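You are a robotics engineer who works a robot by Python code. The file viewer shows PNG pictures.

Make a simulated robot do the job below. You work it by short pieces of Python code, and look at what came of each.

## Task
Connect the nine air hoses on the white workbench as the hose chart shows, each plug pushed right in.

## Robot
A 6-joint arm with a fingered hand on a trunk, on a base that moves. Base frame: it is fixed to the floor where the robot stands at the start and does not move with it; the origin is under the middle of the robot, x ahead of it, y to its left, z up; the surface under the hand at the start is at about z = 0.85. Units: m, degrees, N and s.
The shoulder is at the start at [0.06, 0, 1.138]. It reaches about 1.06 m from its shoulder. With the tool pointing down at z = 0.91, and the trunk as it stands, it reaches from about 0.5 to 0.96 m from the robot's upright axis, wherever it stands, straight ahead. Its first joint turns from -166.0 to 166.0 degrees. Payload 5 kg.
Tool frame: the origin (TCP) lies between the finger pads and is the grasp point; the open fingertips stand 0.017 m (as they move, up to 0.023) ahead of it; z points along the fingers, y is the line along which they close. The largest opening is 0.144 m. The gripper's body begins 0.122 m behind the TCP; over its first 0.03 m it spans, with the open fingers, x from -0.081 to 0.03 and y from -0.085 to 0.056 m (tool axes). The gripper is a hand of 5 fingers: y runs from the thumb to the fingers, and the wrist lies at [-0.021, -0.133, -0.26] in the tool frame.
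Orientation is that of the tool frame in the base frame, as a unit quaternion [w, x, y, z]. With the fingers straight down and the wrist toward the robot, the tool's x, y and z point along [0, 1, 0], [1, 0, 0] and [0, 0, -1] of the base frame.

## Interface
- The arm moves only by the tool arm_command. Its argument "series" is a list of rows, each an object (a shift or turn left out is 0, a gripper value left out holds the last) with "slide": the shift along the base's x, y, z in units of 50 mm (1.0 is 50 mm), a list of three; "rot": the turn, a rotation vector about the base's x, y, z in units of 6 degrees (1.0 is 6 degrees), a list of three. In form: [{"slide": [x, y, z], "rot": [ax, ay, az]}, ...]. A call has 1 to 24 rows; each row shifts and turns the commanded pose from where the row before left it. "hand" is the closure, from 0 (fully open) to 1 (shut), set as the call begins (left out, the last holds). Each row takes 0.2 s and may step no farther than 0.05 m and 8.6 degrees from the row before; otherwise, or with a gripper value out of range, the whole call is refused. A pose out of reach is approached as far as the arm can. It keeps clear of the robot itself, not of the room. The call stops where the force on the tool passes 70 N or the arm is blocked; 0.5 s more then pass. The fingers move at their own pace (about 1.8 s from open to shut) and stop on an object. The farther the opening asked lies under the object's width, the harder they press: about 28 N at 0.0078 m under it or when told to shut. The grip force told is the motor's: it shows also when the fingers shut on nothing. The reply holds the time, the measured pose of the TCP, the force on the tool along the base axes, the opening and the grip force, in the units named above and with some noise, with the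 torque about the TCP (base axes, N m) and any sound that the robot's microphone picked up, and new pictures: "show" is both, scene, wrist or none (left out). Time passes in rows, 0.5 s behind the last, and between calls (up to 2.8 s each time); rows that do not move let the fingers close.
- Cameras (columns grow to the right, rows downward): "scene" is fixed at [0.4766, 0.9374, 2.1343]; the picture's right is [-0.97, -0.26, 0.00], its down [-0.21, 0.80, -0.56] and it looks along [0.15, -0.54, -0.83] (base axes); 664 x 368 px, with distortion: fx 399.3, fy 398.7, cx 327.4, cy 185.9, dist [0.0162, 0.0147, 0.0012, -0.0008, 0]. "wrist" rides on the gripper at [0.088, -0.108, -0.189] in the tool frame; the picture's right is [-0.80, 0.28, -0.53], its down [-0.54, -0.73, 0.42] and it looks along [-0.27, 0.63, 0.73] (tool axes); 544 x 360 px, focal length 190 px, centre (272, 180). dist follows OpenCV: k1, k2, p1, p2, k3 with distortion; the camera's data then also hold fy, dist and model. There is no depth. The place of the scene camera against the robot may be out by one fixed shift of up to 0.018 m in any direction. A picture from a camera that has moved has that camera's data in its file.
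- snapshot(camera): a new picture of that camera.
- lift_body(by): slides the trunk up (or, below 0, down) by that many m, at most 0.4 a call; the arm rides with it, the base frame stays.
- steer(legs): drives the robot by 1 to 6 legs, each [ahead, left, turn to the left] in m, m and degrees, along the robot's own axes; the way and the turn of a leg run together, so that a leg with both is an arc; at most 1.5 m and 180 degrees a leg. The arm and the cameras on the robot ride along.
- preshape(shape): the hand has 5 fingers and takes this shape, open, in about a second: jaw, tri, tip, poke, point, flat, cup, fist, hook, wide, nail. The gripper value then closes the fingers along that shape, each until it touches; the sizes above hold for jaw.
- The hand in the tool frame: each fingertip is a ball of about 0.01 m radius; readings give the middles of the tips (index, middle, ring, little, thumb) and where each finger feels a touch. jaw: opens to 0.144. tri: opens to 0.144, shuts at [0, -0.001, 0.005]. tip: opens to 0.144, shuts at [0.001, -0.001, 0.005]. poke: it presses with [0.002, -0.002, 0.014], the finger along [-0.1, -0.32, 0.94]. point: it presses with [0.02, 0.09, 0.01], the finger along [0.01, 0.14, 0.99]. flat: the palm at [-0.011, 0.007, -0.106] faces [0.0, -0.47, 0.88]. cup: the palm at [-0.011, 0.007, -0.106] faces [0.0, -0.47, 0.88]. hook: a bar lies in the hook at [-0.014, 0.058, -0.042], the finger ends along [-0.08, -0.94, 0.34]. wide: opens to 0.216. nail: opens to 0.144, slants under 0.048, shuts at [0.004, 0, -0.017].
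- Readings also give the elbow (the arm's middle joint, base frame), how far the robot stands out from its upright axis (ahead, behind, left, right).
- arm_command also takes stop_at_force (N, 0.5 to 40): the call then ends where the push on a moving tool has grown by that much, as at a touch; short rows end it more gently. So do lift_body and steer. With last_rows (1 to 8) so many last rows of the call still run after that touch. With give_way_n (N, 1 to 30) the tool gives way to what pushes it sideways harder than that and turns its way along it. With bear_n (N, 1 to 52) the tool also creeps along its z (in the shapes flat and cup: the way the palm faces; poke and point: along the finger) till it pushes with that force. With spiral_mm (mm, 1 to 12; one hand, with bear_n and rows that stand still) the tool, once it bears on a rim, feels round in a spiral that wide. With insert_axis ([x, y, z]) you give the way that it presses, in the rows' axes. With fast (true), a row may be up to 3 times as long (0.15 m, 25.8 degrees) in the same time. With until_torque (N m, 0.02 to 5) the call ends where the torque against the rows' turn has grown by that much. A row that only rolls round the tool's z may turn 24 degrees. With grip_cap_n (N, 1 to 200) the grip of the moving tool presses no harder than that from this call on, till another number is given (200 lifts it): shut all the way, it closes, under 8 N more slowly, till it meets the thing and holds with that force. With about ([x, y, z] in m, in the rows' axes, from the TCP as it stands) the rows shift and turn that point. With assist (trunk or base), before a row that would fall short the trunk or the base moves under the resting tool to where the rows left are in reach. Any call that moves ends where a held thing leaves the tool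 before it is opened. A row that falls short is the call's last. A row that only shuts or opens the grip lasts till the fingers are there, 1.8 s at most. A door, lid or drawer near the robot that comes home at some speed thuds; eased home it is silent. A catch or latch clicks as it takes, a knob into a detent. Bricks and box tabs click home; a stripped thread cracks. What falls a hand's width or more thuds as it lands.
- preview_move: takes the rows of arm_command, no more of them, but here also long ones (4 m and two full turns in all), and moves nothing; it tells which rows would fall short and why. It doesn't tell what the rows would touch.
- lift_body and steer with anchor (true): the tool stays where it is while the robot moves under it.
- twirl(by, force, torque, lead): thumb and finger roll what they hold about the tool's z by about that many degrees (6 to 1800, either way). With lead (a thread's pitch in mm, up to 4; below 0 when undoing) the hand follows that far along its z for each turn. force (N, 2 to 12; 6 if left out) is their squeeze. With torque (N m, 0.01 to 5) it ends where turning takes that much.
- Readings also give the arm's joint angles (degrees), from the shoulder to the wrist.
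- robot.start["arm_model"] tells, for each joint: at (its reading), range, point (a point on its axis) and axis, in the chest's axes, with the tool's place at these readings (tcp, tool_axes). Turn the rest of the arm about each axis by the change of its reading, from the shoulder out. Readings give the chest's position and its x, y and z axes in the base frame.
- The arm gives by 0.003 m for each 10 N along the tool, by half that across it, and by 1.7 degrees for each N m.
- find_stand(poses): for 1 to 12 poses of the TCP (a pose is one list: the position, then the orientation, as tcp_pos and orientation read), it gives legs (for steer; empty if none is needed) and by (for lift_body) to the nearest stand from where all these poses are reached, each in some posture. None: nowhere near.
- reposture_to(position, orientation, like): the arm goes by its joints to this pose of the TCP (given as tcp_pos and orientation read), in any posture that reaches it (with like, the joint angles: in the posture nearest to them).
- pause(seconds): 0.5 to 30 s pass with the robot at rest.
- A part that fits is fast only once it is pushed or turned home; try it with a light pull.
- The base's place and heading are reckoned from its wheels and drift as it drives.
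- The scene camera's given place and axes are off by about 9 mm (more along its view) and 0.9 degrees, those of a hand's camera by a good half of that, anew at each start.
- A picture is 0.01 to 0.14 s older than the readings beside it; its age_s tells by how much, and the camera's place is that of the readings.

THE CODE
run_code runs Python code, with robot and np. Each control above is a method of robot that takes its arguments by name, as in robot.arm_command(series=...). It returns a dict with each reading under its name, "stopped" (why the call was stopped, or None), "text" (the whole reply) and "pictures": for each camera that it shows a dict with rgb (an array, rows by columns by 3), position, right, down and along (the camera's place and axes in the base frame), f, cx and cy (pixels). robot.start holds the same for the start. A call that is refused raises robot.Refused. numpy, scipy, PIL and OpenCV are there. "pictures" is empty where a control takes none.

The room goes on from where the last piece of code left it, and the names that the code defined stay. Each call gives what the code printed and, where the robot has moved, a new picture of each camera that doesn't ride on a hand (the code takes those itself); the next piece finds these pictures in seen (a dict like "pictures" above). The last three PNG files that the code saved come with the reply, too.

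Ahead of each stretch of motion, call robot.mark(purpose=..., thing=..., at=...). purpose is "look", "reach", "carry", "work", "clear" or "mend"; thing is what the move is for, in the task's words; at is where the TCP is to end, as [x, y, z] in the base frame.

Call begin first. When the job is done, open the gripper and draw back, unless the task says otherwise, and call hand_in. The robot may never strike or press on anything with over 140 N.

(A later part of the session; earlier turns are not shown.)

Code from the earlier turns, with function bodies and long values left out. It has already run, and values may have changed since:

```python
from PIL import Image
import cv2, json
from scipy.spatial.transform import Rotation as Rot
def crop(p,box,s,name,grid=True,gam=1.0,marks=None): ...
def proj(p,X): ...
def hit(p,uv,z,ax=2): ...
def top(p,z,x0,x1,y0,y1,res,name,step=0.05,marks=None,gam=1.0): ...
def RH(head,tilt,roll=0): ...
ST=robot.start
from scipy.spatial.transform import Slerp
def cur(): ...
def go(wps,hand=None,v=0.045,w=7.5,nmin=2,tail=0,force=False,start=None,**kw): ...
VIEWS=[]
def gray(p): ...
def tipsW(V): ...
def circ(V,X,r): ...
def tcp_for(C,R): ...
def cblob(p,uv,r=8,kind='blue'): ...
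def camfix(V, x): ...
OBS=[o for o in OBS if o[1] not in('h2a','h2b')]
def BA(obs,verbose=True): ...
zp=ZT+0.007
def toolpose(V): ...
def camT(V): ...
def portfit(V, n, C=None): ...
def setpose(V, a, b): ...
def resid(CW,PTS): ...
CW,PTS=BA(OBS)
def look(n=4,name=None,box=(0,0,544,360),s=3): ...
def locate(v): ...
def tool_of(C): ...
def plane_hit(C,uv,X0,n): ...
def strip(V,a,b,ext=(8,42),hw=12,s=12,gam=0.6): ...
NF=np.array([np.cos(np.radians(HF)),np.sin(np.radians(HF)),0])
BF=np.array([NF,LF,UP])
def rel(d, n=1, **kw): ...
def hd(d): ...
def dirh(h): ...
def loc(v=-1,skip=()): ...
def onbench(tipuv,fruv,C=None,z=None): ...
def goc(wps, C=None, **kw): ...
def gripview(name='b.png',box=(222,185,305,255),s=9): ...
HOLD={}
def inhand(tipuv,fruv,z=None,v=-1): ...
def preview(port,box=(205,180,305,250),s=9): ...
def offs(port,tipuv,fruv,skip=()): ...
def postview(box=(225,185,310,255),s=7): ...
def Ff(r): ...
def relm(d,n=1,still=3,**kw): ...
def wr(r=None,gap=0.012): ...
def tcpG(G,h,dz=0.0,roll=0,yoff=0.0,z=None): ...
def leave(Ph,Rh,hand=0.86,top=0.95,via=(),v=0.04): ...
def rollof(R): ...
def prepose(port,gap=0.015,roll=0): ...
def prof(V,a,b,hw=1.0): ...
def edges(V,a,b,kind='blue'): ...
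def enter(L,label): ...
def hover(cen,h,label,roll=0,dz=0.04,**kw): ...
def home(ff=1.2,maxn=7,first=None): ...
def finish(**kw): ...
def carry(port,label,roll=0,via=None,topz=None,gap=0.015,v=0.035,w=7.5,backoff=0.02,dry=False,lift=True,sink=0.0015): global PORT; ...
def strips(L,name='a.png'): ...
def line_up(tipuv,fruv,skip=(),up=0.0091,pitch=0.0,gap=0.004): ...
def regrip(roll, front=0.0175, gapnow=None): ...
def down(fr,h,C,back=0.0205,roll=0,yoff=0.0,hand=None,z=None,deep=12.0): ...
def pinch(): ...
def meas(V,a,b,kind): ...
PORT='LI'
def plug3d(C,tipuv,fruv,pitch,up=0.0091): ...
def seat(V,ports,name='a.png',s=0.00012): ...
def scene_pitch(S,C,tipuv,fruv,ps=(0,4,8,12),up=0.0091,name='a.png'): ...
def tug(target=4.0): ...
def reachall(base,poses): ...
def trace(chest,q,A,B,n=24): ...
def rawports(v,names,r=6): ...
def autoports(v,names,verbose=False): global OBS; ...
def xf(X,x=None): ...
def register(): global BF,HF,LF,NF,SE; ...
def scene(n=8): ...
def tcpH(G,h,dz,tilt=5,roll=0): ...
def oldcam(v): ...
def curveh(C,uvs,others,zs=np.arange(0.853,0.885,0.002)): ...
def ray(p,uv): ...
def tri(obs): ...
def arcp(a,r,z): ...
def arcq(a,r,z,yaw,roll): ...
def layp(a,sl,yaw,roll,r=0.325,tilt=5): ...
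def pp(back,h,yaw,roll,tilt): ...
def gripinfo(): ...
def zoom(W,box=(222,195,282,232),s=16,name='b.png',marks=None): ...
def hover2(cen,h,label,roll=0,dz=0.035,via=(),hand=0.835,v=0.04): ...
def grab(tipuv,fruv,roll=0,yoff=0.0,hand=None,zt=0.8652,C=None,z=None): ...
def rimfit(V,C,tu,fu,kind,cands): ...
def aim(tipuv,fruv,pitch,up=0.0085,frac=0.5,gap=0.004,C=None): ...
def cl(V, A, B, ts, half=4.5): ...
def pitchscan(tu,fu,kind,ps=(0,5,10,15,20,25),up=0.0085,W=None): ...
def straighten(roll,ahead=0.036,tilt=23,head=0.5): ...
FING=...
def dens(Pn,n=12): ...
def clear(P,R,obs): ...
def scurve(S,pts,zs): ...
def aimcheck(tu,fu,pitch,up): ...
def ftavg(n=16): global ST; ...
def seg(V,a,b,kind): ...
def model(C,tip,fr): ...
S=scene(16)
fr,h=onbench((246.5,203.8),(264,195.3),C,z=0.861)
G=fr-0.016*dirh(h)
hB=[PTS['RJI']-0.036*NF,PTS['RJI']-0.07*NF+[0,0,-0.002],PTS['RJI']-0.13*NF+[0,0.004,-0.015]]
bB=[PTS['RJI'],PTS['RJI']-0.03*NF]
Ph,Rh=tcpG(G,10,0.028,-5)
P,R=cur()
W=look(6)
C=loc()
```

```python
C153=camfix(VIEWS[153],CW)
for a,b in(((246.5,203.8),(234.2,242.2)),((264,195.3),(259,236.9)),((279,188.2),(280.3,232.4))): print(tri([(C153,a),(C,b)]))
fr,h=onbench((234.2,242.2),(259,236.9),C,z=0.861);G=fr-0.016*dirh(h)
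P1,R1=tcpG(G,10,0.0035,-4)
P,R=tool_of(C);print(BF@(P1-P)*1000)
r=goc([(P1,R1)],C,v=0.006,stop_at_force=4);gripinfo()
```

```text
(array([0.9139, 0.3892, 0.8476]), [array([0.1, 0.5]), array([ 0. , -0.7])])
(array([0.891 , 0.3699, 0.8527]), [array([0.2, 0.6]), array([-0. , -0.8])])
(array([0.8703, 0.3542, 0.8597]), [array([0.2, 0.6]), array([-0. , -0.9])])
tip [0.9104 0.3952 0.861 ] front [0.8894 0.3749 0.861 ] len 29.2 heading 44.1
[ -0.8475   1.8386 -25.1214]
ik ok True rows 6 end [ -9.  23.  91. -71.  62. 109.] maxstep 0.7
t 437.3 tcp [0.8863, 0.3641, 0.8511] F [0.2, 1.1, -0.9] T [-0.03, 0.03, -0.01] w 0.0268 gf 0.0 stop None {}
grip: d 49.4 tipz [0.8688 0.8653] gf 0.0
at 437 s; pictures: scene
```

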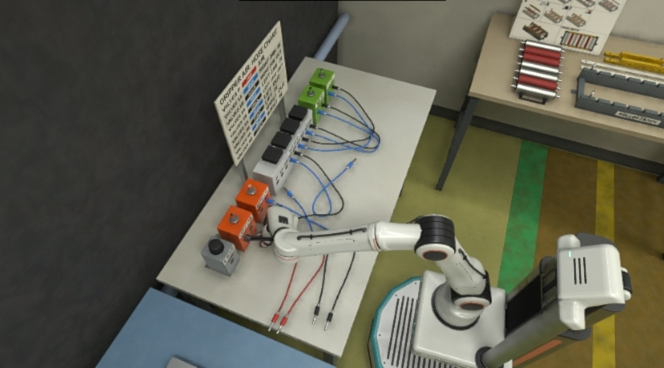

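```python
G2=np.array([0.848,0.402,0])
w1=tcpG(np.array([0.868,0.378,0]),20,0.0028,-2);w2=tcpG(G2,42,0.0025,0)
r=go([w1,w2],hand=0.83,v=0.012,w=5,stop_at_force=6);gripinfo()
W=look(6);C=loc();crop(W,(215,185,315,255),9,'b.png',gam=0.6)
```

```text
ik ok True rows 8 end [ -2.  12. 105. -43.  29.  79.] maxstep 6.7
t 440.0 tcp [0.8514, 0.4016, 0.8504] F [0.2, -0.7, 0.2] T [-0.03, -0.01, 0.0] w 0.0254 gf 0.1 stop None {}
grip: d 45.6 tipz [0.8671 0.8682] gf 0.1
view 155
loc [ 0.21  1.35  0.13  0.13 -0.03 -0.1 ] n 7 rms 0.90
at 440 s; pictures: scene, b.png
```

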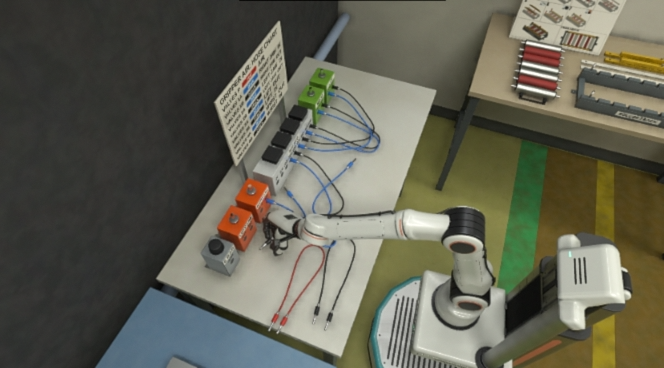

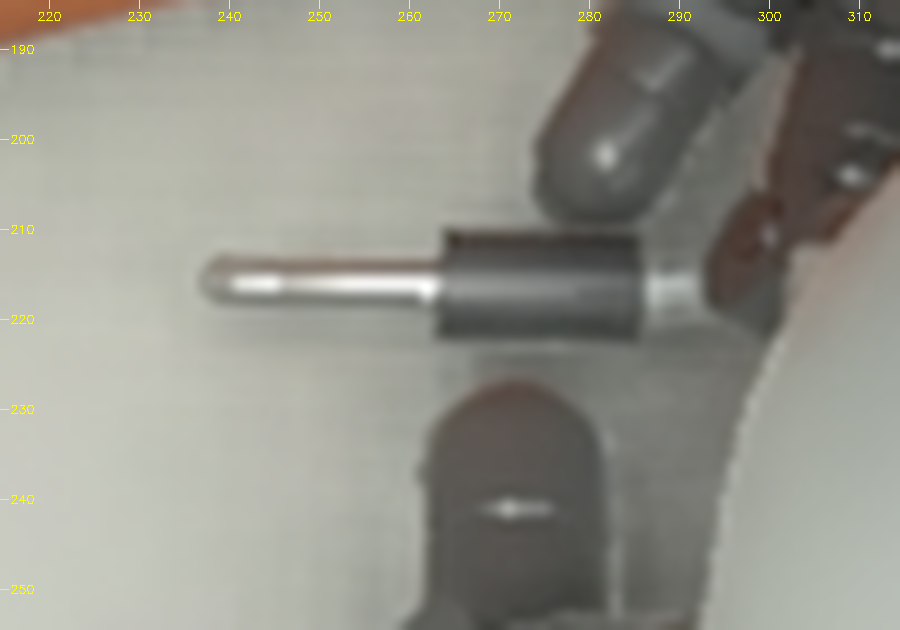

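```python
W=look(24);C=loc();tu,fu=(237.0,215.5),(263.3,216.0);print(np.round(meas(W,tu,fu,'black'),2))
for zt_,zf in((0.859,0.859),(0.857,0.859),(0.8555,0.859),(0.855,0.861),(0.855,0.863)):
    tip=hit(C,tu,zt_);fr=hit(C,fu,zf);print(zt_,zf,'len %.1f'%(1000*np.linalg.norm(tip-fr)),'head %.1f'%hd(tip-fr),fr,np.round(model(C,tip,fr),2),'rear px',proj(C,fr-0.026*(tip-fr)/np.linalg.norm(tip-fr))[0])
S=scene(16);top(S,zp,0.6,0.95,0.15,0.55,0.0004,'a.png')
```

```text
view 156
loc [ 0.21  1.35  0.12  0.13 -0.03 -0.1 ] n 7 rms 0.90
[-0.5  26.25 55.4  31.49]
0.859 0.859 len 29.4 head 62.2 [0.8586 0.4093 0.859 ] [26.85 30.7 ] rear px [285.6295 216.4245]
0.857 0.859 len 29.5 head 60.2 [0.8586 0.4093 0.859 ] [26.73 31.27] rear px [285.9689 216.431 ]
0.8555 0.859 len 29.7 head 58.7 [0.8586 0.4093 0.859 ] [26.55 31.59] rear px [286.1395 216.4342]
0.855 0.861 len 30.0 head 56.2 [0.8578 0.4101 0.861 ] [26.33 32.24] rear px [286.5061 216.4412]
0.855 0.863 len 30.3 head 54.1 [0.857  0.4108 0.863 ] [26.05 32.64] rear px [286.7099 216.4451]
at 440 s; pictures: a.png
```

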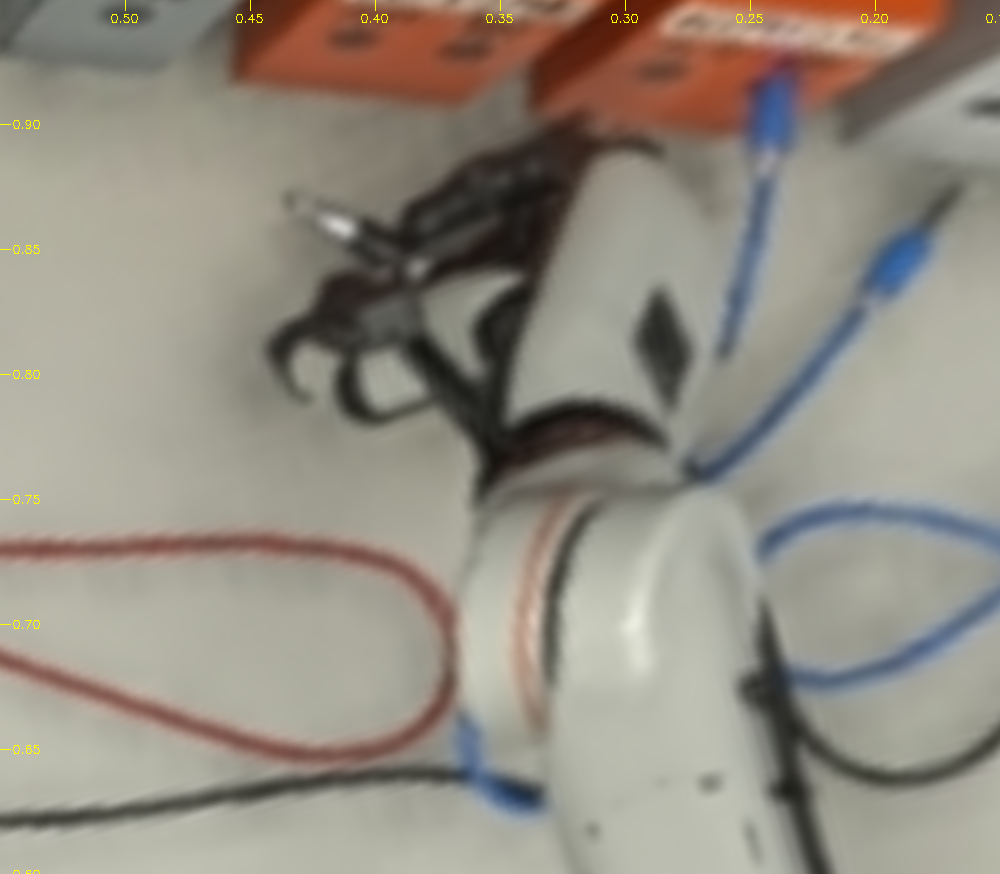

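```python
fr=hit(C,fu,zp);h=61;G=fr-0.0215*dirh(h)+np.array([-0.003,0.001,0])
P_,R_=tcpG(G,h,0.002,-2);F=np.vstack([P_+dens(f)/1000@R_.T for f in FING.values()])
print(clear(P_,R_,[(hB,0.003),(bB,0.007)]),'face',round(float(((PTS['LJI']-F)@NF).min()*1000-10.5),1))
r=goc([(P_,R_)],C,v=0.012,w=4,stop_at_force=6);gripinfo()
W=look(6);C=loc();crop(W,(215,185,315,255),9,'b.png',gam=0.6)
```

```text
{'index': [60, 54], 'mid': [37, 32], 'ring': [15, 13], 'little': [-1, 8], 'thumb': [93, 125]} face 7.1
ik ok True rows 6 end [  6.  12. 106.   7.  19.  17.] maxstep 16.4
t 441.7 tcp [0.8508, 0.3942, 0.8516] F [-0.2, 0.0, 0.4] T [0.0, 0.0, 0.01] w 0.0254 gf 0.0 stop None {}
grip: d 45.6 tipz [0.8689 0.8687] gf 0.0
view 157
loc [-0.65  0.92  1.03  0.1   0.07 -0.12] n 5 rms 1.92
at 442 s; pictures: scene, b.png
```

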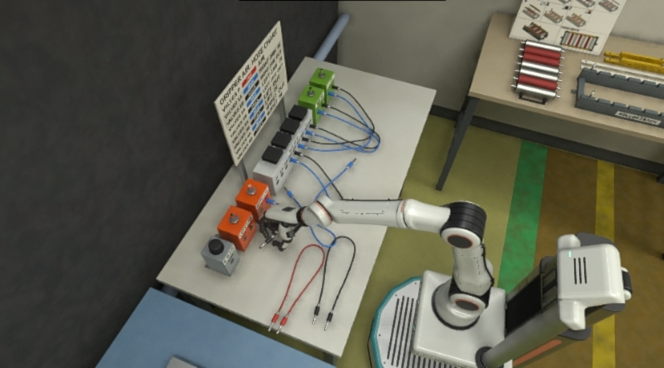

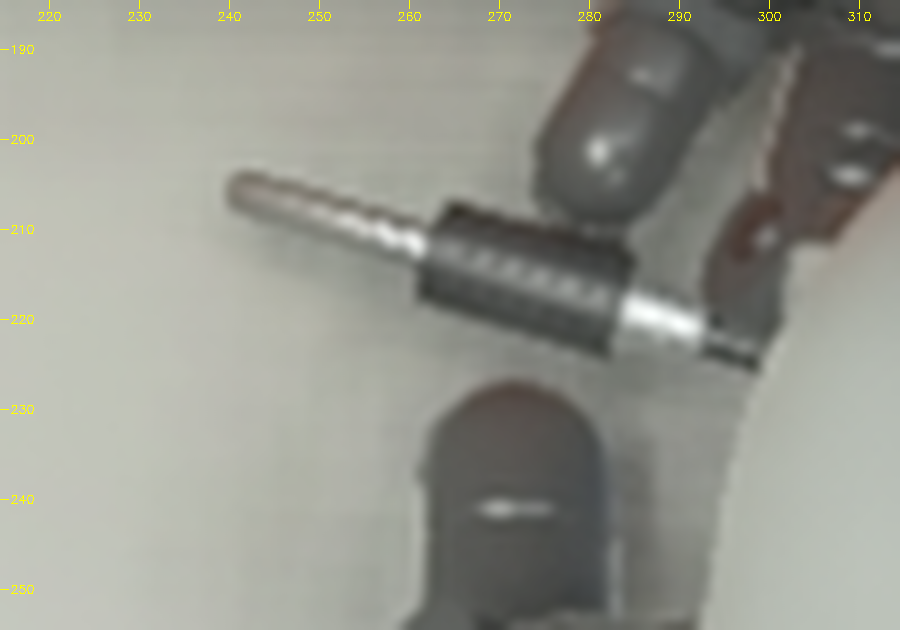

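```python
import inspect
W=look(16);crop(W,(195,170,335,270),7,'b.png',gam=0.7)
crop(W,(0,0,544,360),2,'a.png',gam=0.8)
S=scene(8);top(S,0.858,0.42,1.0,-0.15,0.72,0.0008,'c.png',gam=0.8)
print(cur()[0],ST['fingertips'])
```

```text
view 158
[0.8508 0.3942 0.8516] [[0.0032, 0.0226, -0.0168], [-0.0117, -0.0065, -0.0668], [-0.0347, -0.0104, -0.0787], [-0.0518, -0.0118, -0.0875], [0.0034, -0.023, -0.0182]]
at 442 s; pictures: b.png, a.png, c.png
```

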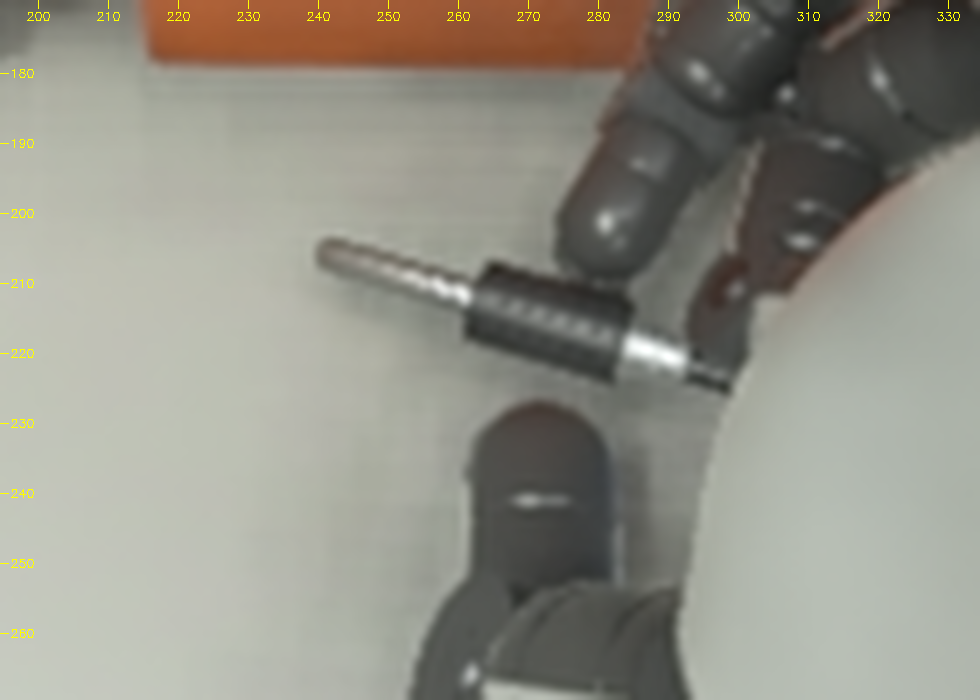

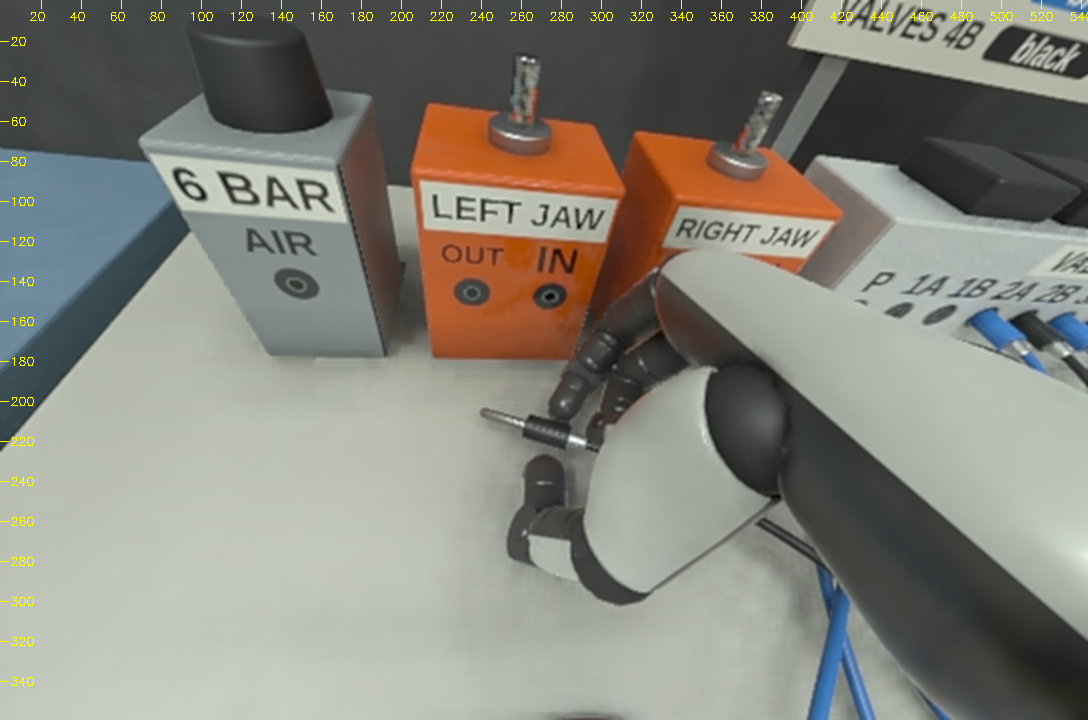

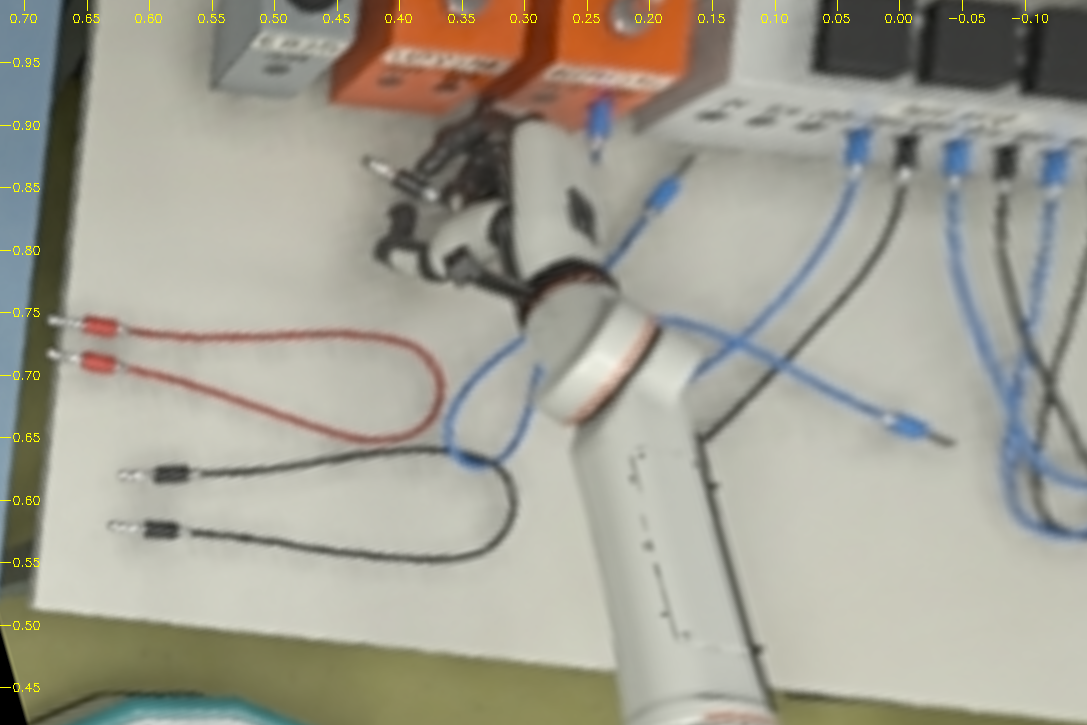

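```python
C=loc()
fr,h=onbench((239.8,205.3),(262.7,212.4),C)
P,R=tool_of(C)
Pg,Rg=tcpG(fr-0.0205*dirh(h),61,0,-2)
print(P,Pg,(Pg-P)*1000, R.T@(fr-P))
ft=np.array(ST['fingertips'])[[0,4]];print(P+ft@R.T, cur()[0]+ft@cur()[1].T)
```

```text
loc [-0.64  0.92  1.04  0.1   0.07 -0.12] n 5 rms 1.91
tip [0.8728 0.4303 0.859 ] front [0.8602 0.4055 0.859 ] len 27.8 heading 63.1
[0.8501 0.3957 0.8493] [0.8551 0.3897 0.8478] [ 4.9415 -5.9458 -1.4927] [ 0.0162  0.0043 -0.0029]
[[0.8673 0.3812 0.8665]
 [0.8273 0.403  0.8665]] [[0.868  0.3798 0.8689]
 [0.8279 0.4015 0.8687]]
at 442 s; pictures: none, as the robot has not moved
```

```python
d=-0.004*dirh(61)+0.003*dirh(-29)+np.array([0,0,-0.0033])
robot.mark(purpose='mend',thing='black hose plug for LEFT JAW OUT',at=[float(x) for x in cur()[0]+d])
r=rel(BF@d*1000,2,stop_at_force=3)
P,R=cur();ft=np.array(ST['fingertips'])[[0,4]];zz=(P+ft@R.T)[:,2];print(zz)
if zz.mean()<0.8668:
    pinch();gripinfo();W=gripview()
else:
    W=gripview()
```

```text
t 442.4 tcp [0.851, 0.3894, 0.8467] F [0.1, -0.1, 0.3] T [-0.02, 0.0, 0.01] w 0.0254 gf 0.1 stop None {}
[0.864  0.8639]
t 444.4 tcp [0.851, 0.3893, 0.8466] F [-0.1, -1.0, 0.3] T [-0.03, -0.04, -0.04] w 0.0081 gf 28.0 stop None {'mean force': [0.1, -0.07, 0.28], 'touch': [[0.0043, 0.0056, -0.016], None, None, None, [0.002, -0.0084, -0.0162]]}
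[0.0051, 0.0128, -0.0155] [0.0027, -0.0157, -0.0189]
grip: d 28.8 tipz [0.8632 0.8643] gf 28.0
view 159
at 444 s; pictures: scene, b.png
```

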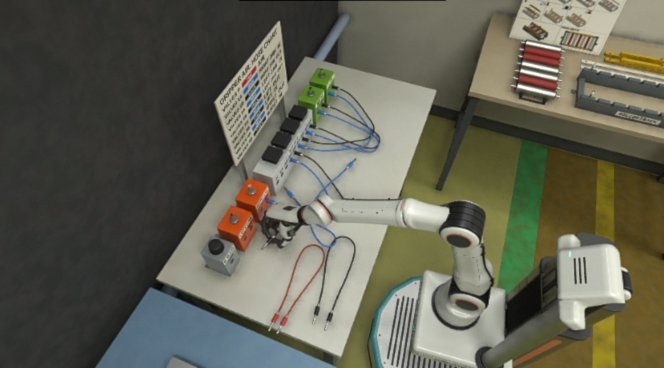

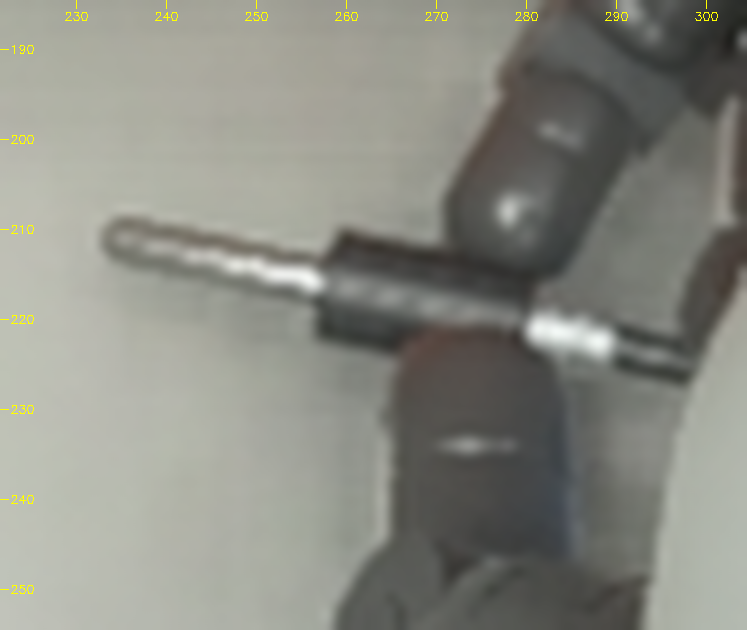

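```python
inhand((232.8,210.8),(257.5,215.8))
Pg,Rg=prepose('LJO',0.015,0);P,R=tool_of(HOLD['C']);print(P,Pg,hd(Rg[:,0]))
print(FING.keys())
sl=Slerp([0,1],Rot.from_matrix([R,Rg]))
via=[([0.838,0.400,0.890],0.3),([0.832,0.425,0.902],0.75)]
for Q,f in via+[(Pg,1.0)]:
    Rr=sl(f).as_matrix()
    pts=np.vstack([np.array(Q)+dens(v)/1000@Rr.T for v in FING.values()]+[np.array(Q)+Rr@HOLD['tip']])
    dd=(PTS['LJO']-pts)@NF
    print(f,'min dist to face',dd[:-1].min()-0.0105,'tip',dd[-1])
carry('LJO','black hose plug to LEFT JAW OUT',0,via=via,v=0.03,w=6,dry=True)
```

```text
loc [-0.45  0.83  0.59  0.09  0.03 -0.14] n 5 rms 1.32
tipT [ 0.0462 -0.0082  0.0069] frT [ 0.0213 -0.0039 -0.0048] len 27.9 head 69.6
[0.8505 0.3896 0.8457] [0.8569 0.4364 0.8971] -14.902214295558725
dict_keys(['index', 'mid', 'ring', 'little', 'thumb'])
0.3 min dist to face 0.03854090363321106 tip 0.04934175409303142
0.75 min dist to face 0.07240097582764113 tip 0.041531984855177395
1.0 min dist to face 0.051056352281147 tip 0.014999999999999998
ik ok True rows 16 end [-19.  32.  71. -75. 101. 108.] maxstep 21.7
at 444 s; pictures: none, as the robot has not moved
```

```python
for v,tu,fu in ((158,(239.8,205.3),(262.7,212.4)),(159,(232.8,210.8),(257.5,215.8))):
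    V=VIEWS[v];C=locate(v)
    print(v,np.round(meas(V,tu,fu,'black'),2),np.round(seg(V,tu,fu,'black'),2))
    fr=hit(C,fu,zp);tip=hit(C,tu,zp)
    for p in (0,5,10,15):
        # pitched about the rear edge of the body
        zf=zp+0.025*np.sin(np.radians(p));fr=hit(C,fu,zf);tip=hit(C,tu,zf+0.03*np.sin(np.radians(p)))
        print('  ',p,'len %.1f'%(1000*np.linalg.norm(tip-fr)),'h %.1f'%hd(tip-fr),np.round(model(C,tip,fr),2))
zoom(VIEWS[158],box=(232,192,305,235),s=14,name='a.png')
zoom(VIEWS[159],box=(227,195,300,238),s=14,name='b.png')
```

```text
loc [-0.64  0.92  1.04  0.1   0.07 -0.12] n 5 rms 1.91
158 [-0.2  23.3  55.   46.32] [23.5 31.7]
   0 len 27.8 h 63.1 [25.84 31.48]
   5 len 27.2 h 66.3 [26.51 31.23]
   10 len 26.8 h 69.8 [26.87 30.57]
   15 len 26.9 h 73.4 [26.87 29.53]
loc [-0.45  0.83  0.59  0.09  0.03 -0.14] n 5 rms 1.32
159 [-0.1  25.1  57.9  44.66] [25.2 32.8]
   0 len 27.9 h 69.6 [27.13 32.3 ]
   5 len 27.3 h 72.7 [27.75 31.93]
   10 len 27.1 h 76.0 [28.04 31.15]
   15 len 27.2 h 79.3 [27.97 30.02]
at 444 s; pictures: a.png, b.png
```

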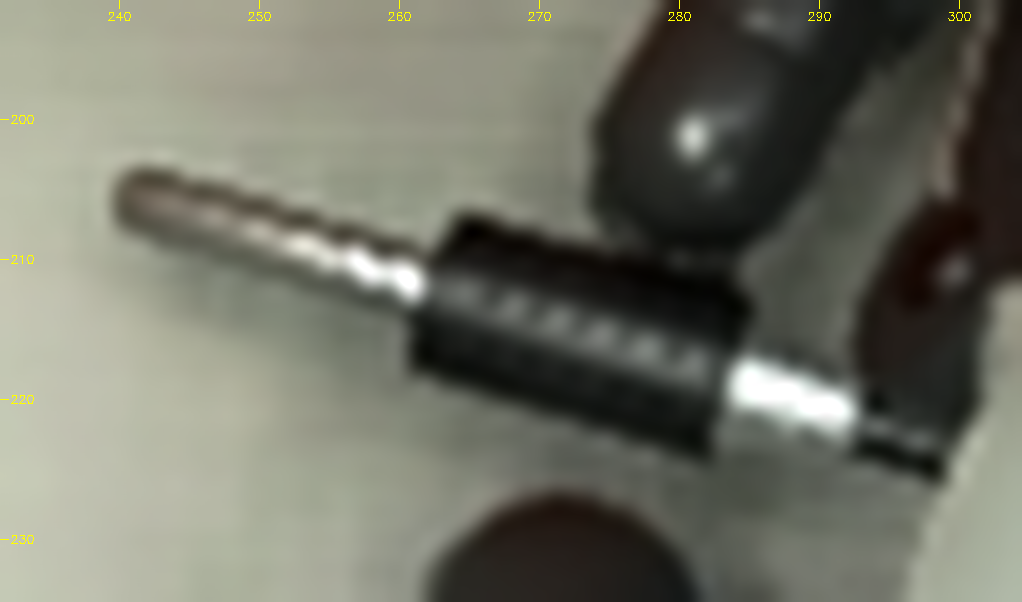

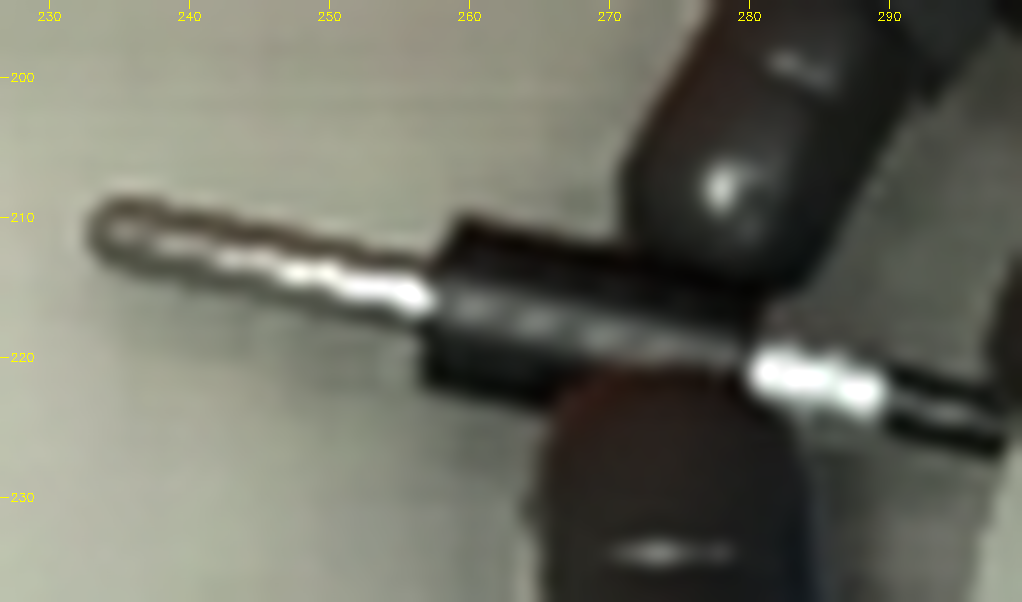

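```python
ids=[i for i,V in enumerate(VIEWS) if 'st' in V and V['st']['finger_force']>8 and V['st']['tcp_pos'][2]<0.855 and V['st']['gripper_width']>0.003]
print(ids)
ims=[]
for i in ids:
    im=crop(VIEWS[i],(222,195,302,235),5,None,gam=0.7);cv2.putText(im,str(i),(3,190),0,0.6,(255,0,255),2);ims.append(im)
    st=VIEWS[i]['st'];print(i,st['tcp_pos'],st['finger_force'],st['gripper_width'],[t for t in st.get('touch',[]) if t])
while len(ims)%3: ims.append(np.zeros_like(ims[0]))
Image.fromarray(np.vstack([np.hstack(ims[i:i+3]) for i in range(0,len(ims),3)])).save('a.png')
```

```text
[32, 37, 47, 57, 58, 68, 103, 109, 117, 128, 129, 138, 159]
32 [0.7472, -0.0445, 0.8486] 28.0 0.0034 [[0.0005, 0.0049, -0.0066], [0.0016, -0.0086, -0.0076]]
37 [0.7707, -0.0049, 0.8482] 13.0 0.0064 [[0.0016, 0.0056, -0.0092], [0.0012, -0.0079, -0.0082]]
47 [0.5142, -0.3867, 0.8482] 12.5 0.0074 [[0.0023, 0.0058, -0.0119], [0.0023, -0.0076, -0.0115]]
57 [0.4489, -0.3429, 0.8467] 13.1 0.0074 [[0.0028, 0.0059, -0.011], [0.003, -0.0075, -0.0104]]
58 [0.4491, -0.3428, 0.8493] 12.2 0.0074 [[0.0038, 0.0059, -0.0105], [0.0018, -0.0076, -0.0112]]
68 [0.6148, -0.3534, 0.8495] 13.1 0.0061 [[0.0005, 0.0063, -0.0086], [0.0012, -0.008, -0.0093]]
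103 [0.7855, 0.0463, 0.8521] 15.5 0.0036 [[-0.0022, 0.0048, -0.0058], [-0.0035, -0.0101, -0.0054]]
109 [0.7934, 0.0636, 0.8529] 12.4 0.0047 [[-0.0017, 0.0053, -0.0076], [-0.0018, -0.0089, -0.005]]
117 [0.6906, 0.2271, 0.8493] 12.6 0.0054 [[0.001, 0.0046, -0.0079], [0.0016, -0.0087, -0.0081]]
128 [0.7993, 0.4147, 0.8478] 14.0 0.0048 [[0.0022, 0.0053, -0.01], [0.0022, -0.0089, -0.0116]]
129 [0.8042, 0.2697, 0.8506] 12.6 0.0037 [[0.0016, 0.0052, -0.0087], [0.0018, -0.0092, -0.0098]]
138 [0.8093, 0.1379, 0.8477] 10.8 0.0097 [[0.0026, 0.0105, -0.0112], [0.002, -0.0027, -0.0096]]
159 [0.851, 0.3893, 0.8466] 28.0 0.0081 [[0.0043, 0.0056, -0.016], [0.002, -0.0084, -0.0162]]
at 444 s; pictures: a.png
```

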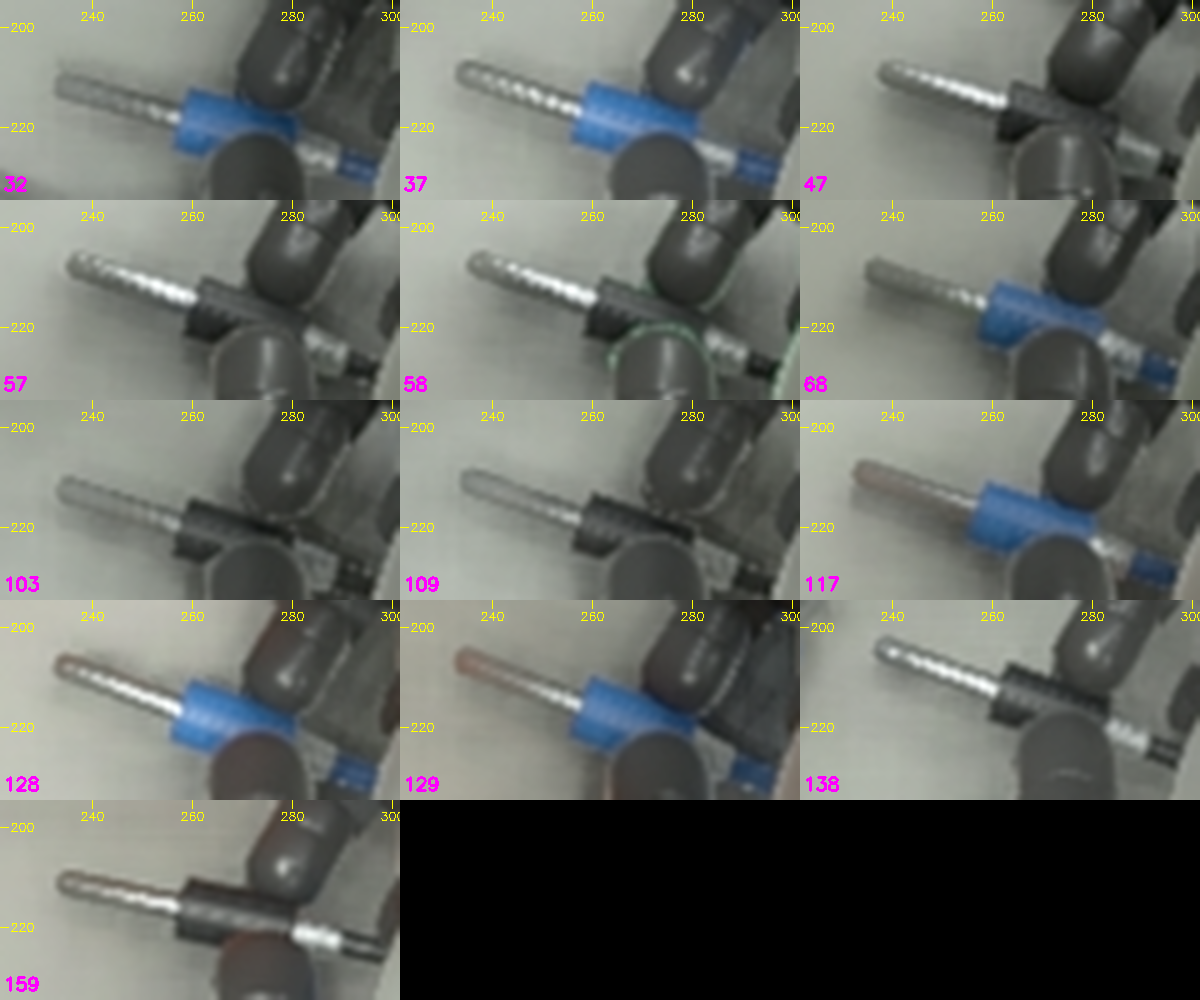

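```python
W=carry('LJO','black hose plug to LEFT JAW OUT',0,via=via,v=0.03,w=6,sink=0.0)
print(ST['touch'] if 'touch' in ST else None)
```

```text
ik ok True rows 16 end [-19.  32.  71. -75. 101. 108.] maxstep 21.7
t 448.1 tcp [0.8581, 0.4362, 0.8995] F [-1.4, -1.4, 0.4] T [0.0, 0.05, 0.04] w 0.0067 gf 27.9 stop None {'touch': [[0.0012, 0.0062, -0.0118], None, None, None, [0.0026, -0.0074, -0.011]]}
[0.0046, 0.0118, -0.0161] [0.0031, -0.0158, -0.0184]
view 160
[[0.0012, 0.0062, -0.0118], None, None, None, [0.0026, -0.0074, -0.011]]
at 449 s; pictures: scene, b.png
```

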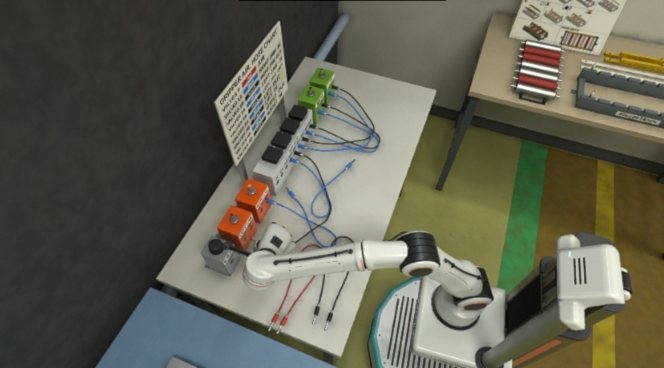

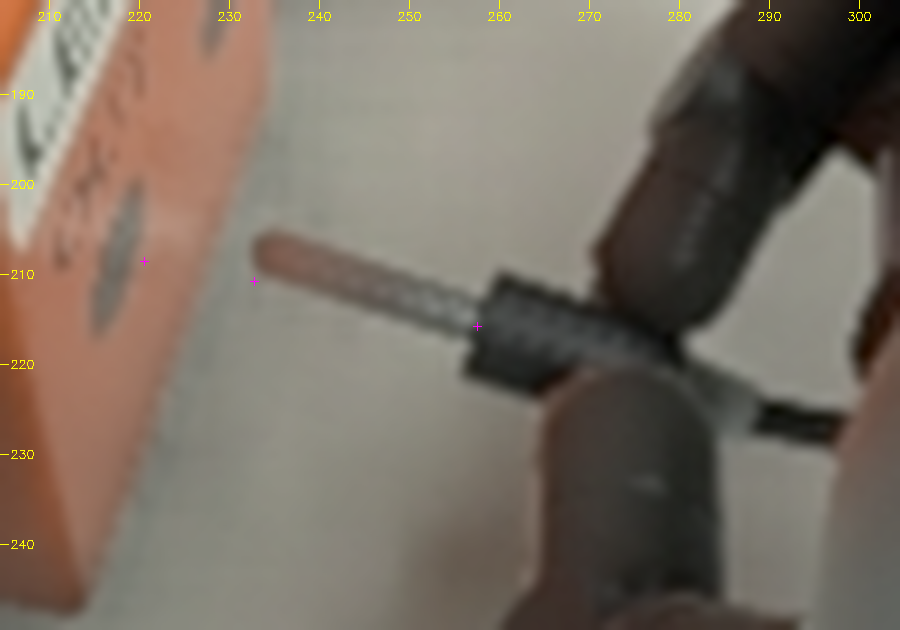

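```python
rs=[robot.snapshot(camera='wrist') for i in range(2)]
print({k:v for k,v in rs[0].items() if k!='pictures'})
C=loc()
zoom(VIEWS[-1],box=(208,192,300,238),s=11,name='b.png',marks=[proj(C,PTS['LJO'])])
tu,fu=(232.7,207.0),(257.3,215.2)
print(np.round(meas(VIEWS[-1],tu,fu,'black'),2))
for up in (0.009,0.011):
  for p in (-5,0,5,10,15):
    tip,fr=plug3d(C,tu,fu,p,up);u=(tip-fr);P,R=tool_of(C)
    print(up,p,'len %.1f'%(np.linalg.norm(u)*1000),'dir',np.round(BF@u/np.linalg.norm(u),3),'yaw in hand %.1f'%np.degrees(np.arcsin((R.T@u)[1]/np.linalg.norm(u))),'tip-port',np.round(BF@(tip-PTS[PORT])*1000,1),'grip pt',np.round(R.T@(fr-0.0205*u/np.linalg.norm(u)-P),4),np.round(model(C,tip,fr),1))
```

```text
{'stopped': None, 'text': 'taken', 'taken': ''}
Traceback (most recent call last):
  File "code231", line 5, in <module>
    zoom(VIEWS[-1],box=(208,192,300,238),s=11,name='b.png',marks=[proj(C,PTS['LJO'])])
    ~~~~^^^^^^^^^^^^^^^^^^^^^^^^^^^^^^^^^^^^^^^^^^^^^^^^^^^^^^^^^^^^^^^^^^^^^^^^^^^^^^
  File "code164", line 5, in zoom
    crop(g,box,s,name,gam=1.0,marks=marks)
    ~~~~^^^^^^^^^^^^^^^^^^^^^^^^^^^^^^^^^^
  File "code2", line 23, in crop
    X,Y=int((m[0]-x0+0.5)*s),int((m[1]-y0+0.5)*s)
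        ~~~^^^^^^^^^^^^^^^^^
TypeError: only length-1 arrays can be converted to Python scalars
at 449 s; pictures: none, as the robot has not moved
```

```python
C=loc()
zoom(VIEWS[-1],box=(208,192,300,238),s=11,name='b.png',marks=proj(C,PTS['LJO']))
crop(VIEWS[-1],(0,0,544,360),2,'a.png',gam=0.7)
tu,fu=(232.7,207.0),(257.3,215.2)
print(np.round(meas(VIEWS[-1],tu,fu,'black'),2))
for up in (0.009,0.011):
  for p in (-5,0,5,10,15):
    tip,fr=plug3d(C,tu,fu,p,up);u=(tip-fr);P,R=tool_of(C)
    print(up,p,'len %.1f'%(np.linalg.norm(u)*1000),'dir',np.round(BF@u/np.linalg.norm(u),3),'yaw in hand %.1f'%np.degrees(np.arcsin((R.T@u)[1]/np.linalg.norm(u))),'tip-port',np.round(BF@(tip-PTS[PORT])*1000,1),'grip pt',np.round(R.T@(fr-0.0205*u/np.linalg.norm(u)-P),4),np.round(model(C,tip,fr),1))
```

```text
[-0.2  26.2  58.9  33.34]
0.009 -5 len 30.9 dir [ 0.981 -0.17  -0.092] yaw in hand 1.5 tip-port [-11.1  -9.2  -7.3] grip pt [ 0.0019 -0.0007 -0.0091] [25.2 31.7]
0.009 0 len 29.8 dir [ 0.992 -0.125 -0.006] yaw in hand -1.1 tip-port [-11.8  -6.7  -2.9] grip pt [ 0.0017 -0.0007 -0.0092] [26.1 31.9]
0.009 5 len 29.1 dir [ 0.994 -0.078  0.081] yaw in hand -3.7 tip-port [-12.5  -4.3   1.4] grip pt [ 0.0016 -0.0007 -0.0091] [26.7 31.7]
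0.009 10 len 28.7 dir [ 0.986 -0.032  0.167] yaw in hand -6.2 tip-port [-13.2  -2.    5.6] grip pt [ 0.0017 -0.0007 -0.0091] [27.2 31.3]
0.009 15 len 28.5 dir [0.968 0.015 0.25 ] yaw in hand -8.7 tip-port [-13.9   0.2   9.7] grip pt [ 0.0021 -0.0007 -0.009 ] [27.3 30.6]
0.011 -5 len 30.6 dir [ 0.981 -0.17  -0.092] yaw in hand 1.5 tip-port [-11.5  -8.   -5.3] grip pt [ 0.0026 -0.0017 -0.011 ] [25.5 32. ]
0.011 0 len 29.5 dir [ 0.992 -0.125 -0.006] yaw in hand -1.1 tip-port [-12.2  -5.6  -0.9] grip pt [ 0.0023 -0.0017 -0.0111] [26.4 32.2]
0.011 5 len 28.8 dir [ 0.994 -0.078  0.081] yaw in hand -3.7 tip-port [-12.9  -3.2   3.4] grip pt [ 0.0023 -0.0017 -0.011 ] [27. 32.]
0.011 10 len 28.4 dir [ 0.986 -0.032  0.167] yaw in hand -6.2 tip-port [-13.5  -1.    7.5] grip pt [ 0.0024 -0.0017 -0.0109] [27.5 31.6]
0.011 15 len 28.2 dir [0.968 0.015 0.25 ] yaw in hand -8.7 tip-port [-14.2   1.3  11.5] grip pt [ 0.0027 -0.0017 -0.0108] [27.6 30.9]
at 449 s; pictures: b.png, a.png
```

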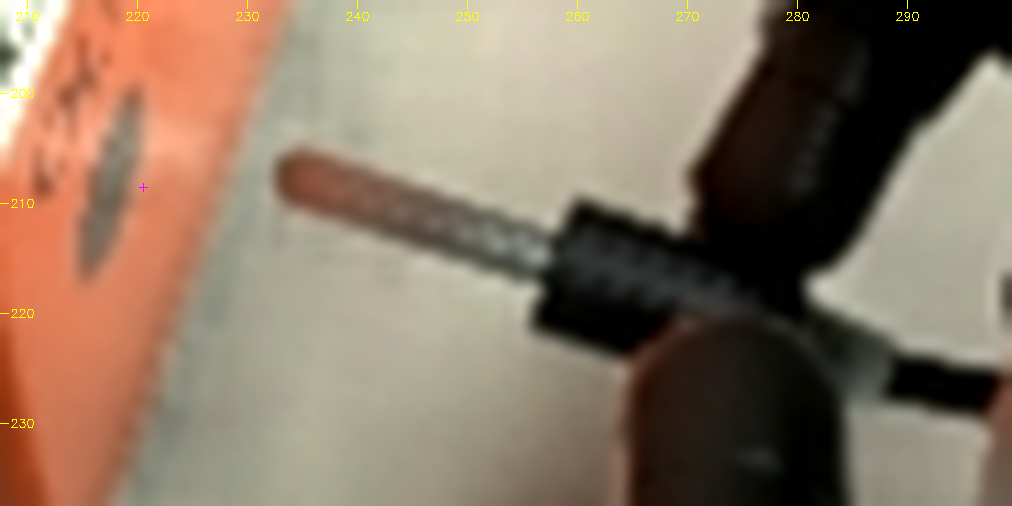

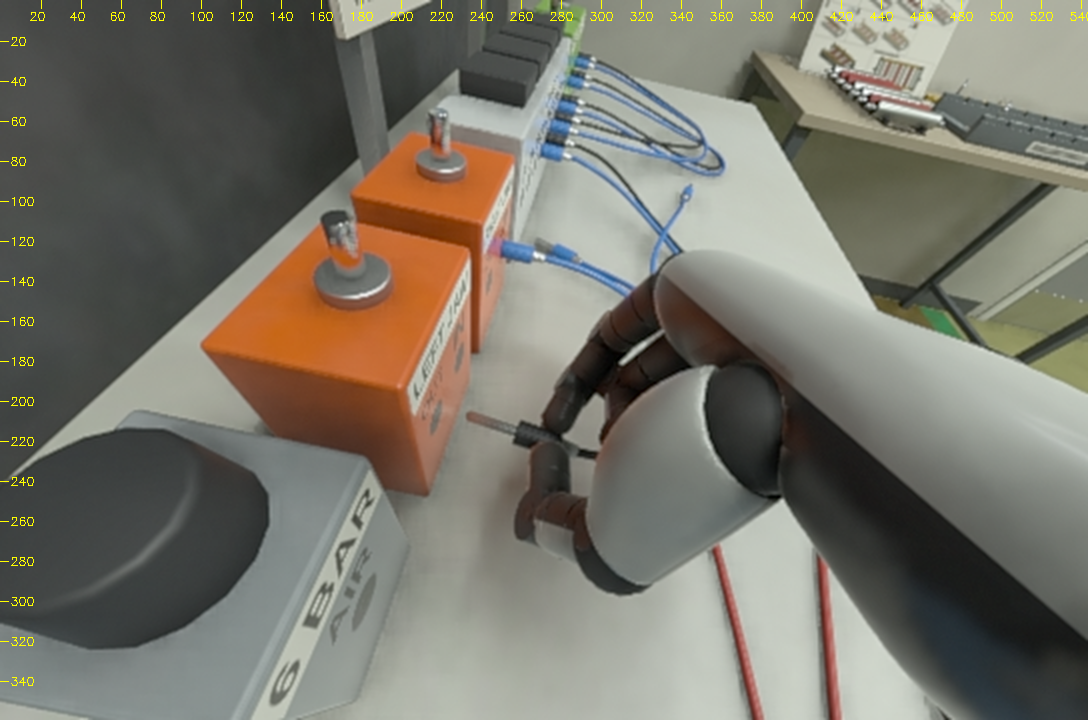

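```python
V=VIEWS[-1]
ns=['AIR','LJO','LJI','RJO','RJI','P','1A','1B','2A']
uv=proj(C,np.array([PTS[n] for n in ns]));print(dict(zip(ns,np.round(uv,1).tolist())))
crop(V,(160,110,270,320),5,'a.png',gam=0.8,marks=uv)
ims=[]
for n,q in zip(ns[:4],uv[:4]):
    x,y=int(q[0]),int(q[1]);ims.append(crop(V,(x-14,y-18,x+14,y+18),11,None,gam=0.9,marks=[q]))
Image.fromarray(np.hstack(ims)).save('b.png')
print([o for o in OBS if o[0]>=138][-40:])
```

```text
{'AIR': [186.5, 298.6], 'LJO': [220.5, 208.6], 'LJI': [231.7, 178.9], 'RJO': [246.1, 140.9], 'RJI': [252.3, 124.3], 'P': [261.9, 99.1], '1A': [265.3, 90.1], '1B': [268.3, 82.2], '2A': [270.9, 75.1]}
[(145, 'AIR', array([194.3075, 285.5693]), 0.25), (147, 'RJO', array([270.747, 143.397]), 0.25), (147, 'LJI', array([252.3651, 178.2199]), 0.25), (147, 'LJO', array([238.2155, 206.2263]), 0.25), (147, 'AIR', array([195.3615, 287.4028]), 0.25), (154, '1B', array([333.1593, 114.9291]), 0.25), (154, '1A', array([325.6809, 123.108 ]), 0.25), (154, 'P', array([317.6385, 131.3206]), 0.25), (154, 'RJO', array([277.8187, 171.9885]), 0.25), (154, 'LJI', array([237.9773, 213.0583]), 0.25), (154, 'LJO', array([204.1893, 247.6428]), 0.25), (155, '1B', array([417.0954, 116.0264]), 0.25), (155, '1A', array([402.2091, 119.1018]), 0.25), (155, 'P', array([386.1805, 122.2322]), 0.25), (155, 'RJO', array([316.7707, 136.2089]), 0.25), (155, 'LJI', array([261.9271, 146.8553]), 0.25), (155, 'LJO', array([222.8632, 154.6226]), 0.25), (155, 'AIR', array([121.5048, 174.6826]), 0.25), (156, '1B', array([417.099 , 116.0264]), 0.25), (156, '1A', array([402.205 , 119.1051]), 0.25), (156, 'P', array([386.1763, 122.2331]), 0.25), (156, 'RJO', array([316.7697, 136.2024]), 0.25), (156, 'LJI', array([261.925 , 146.8595]), 0.25), (156, 'LJO', array([222.8736, 154.6186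]), 0.25), (156, 'AIR', array([121.5088, 174.675 ]), 0.25), (157, '1B', array([469.3671, 157.0138]), 0.25), (157, '1A', array([449.4895, 154.6688]), 0.25), (157, 'LJI', array([274.659 , 147.7534]), 0.25), (157, 'LJO', array([235.6753, 145.8571]), 0.25), (157, 'AIR', array([148.0925, 141.6789]), 0.25), (158, '1B', array([469.3735, 157.0118]), 0.25), (158, '1A', array([449.4893, 154.6738]), 0.25), (158, 'LJI', array([274.6544, 147.751 ]), 0.25), (158, 'LJO', array([235.6779, 145.8579]), 0.25), (158, 'AIR', array([148.0855, 141.6762]), 0.25), (159, '1B', array([468.9145, 155.147 ]), 0.25), (159, '1A', array([447.9917, 153.2554]), 0.25), (159, 'LJI', array([270.0113, 145.5908]), 0.25), (159, 'LJO', array([230.0145, 143.5907]), 0.25), (159, 'AIR', array([139.7141, 139.2546]), 0.25)]
at 449 s; pictures: a.png, b.png
```

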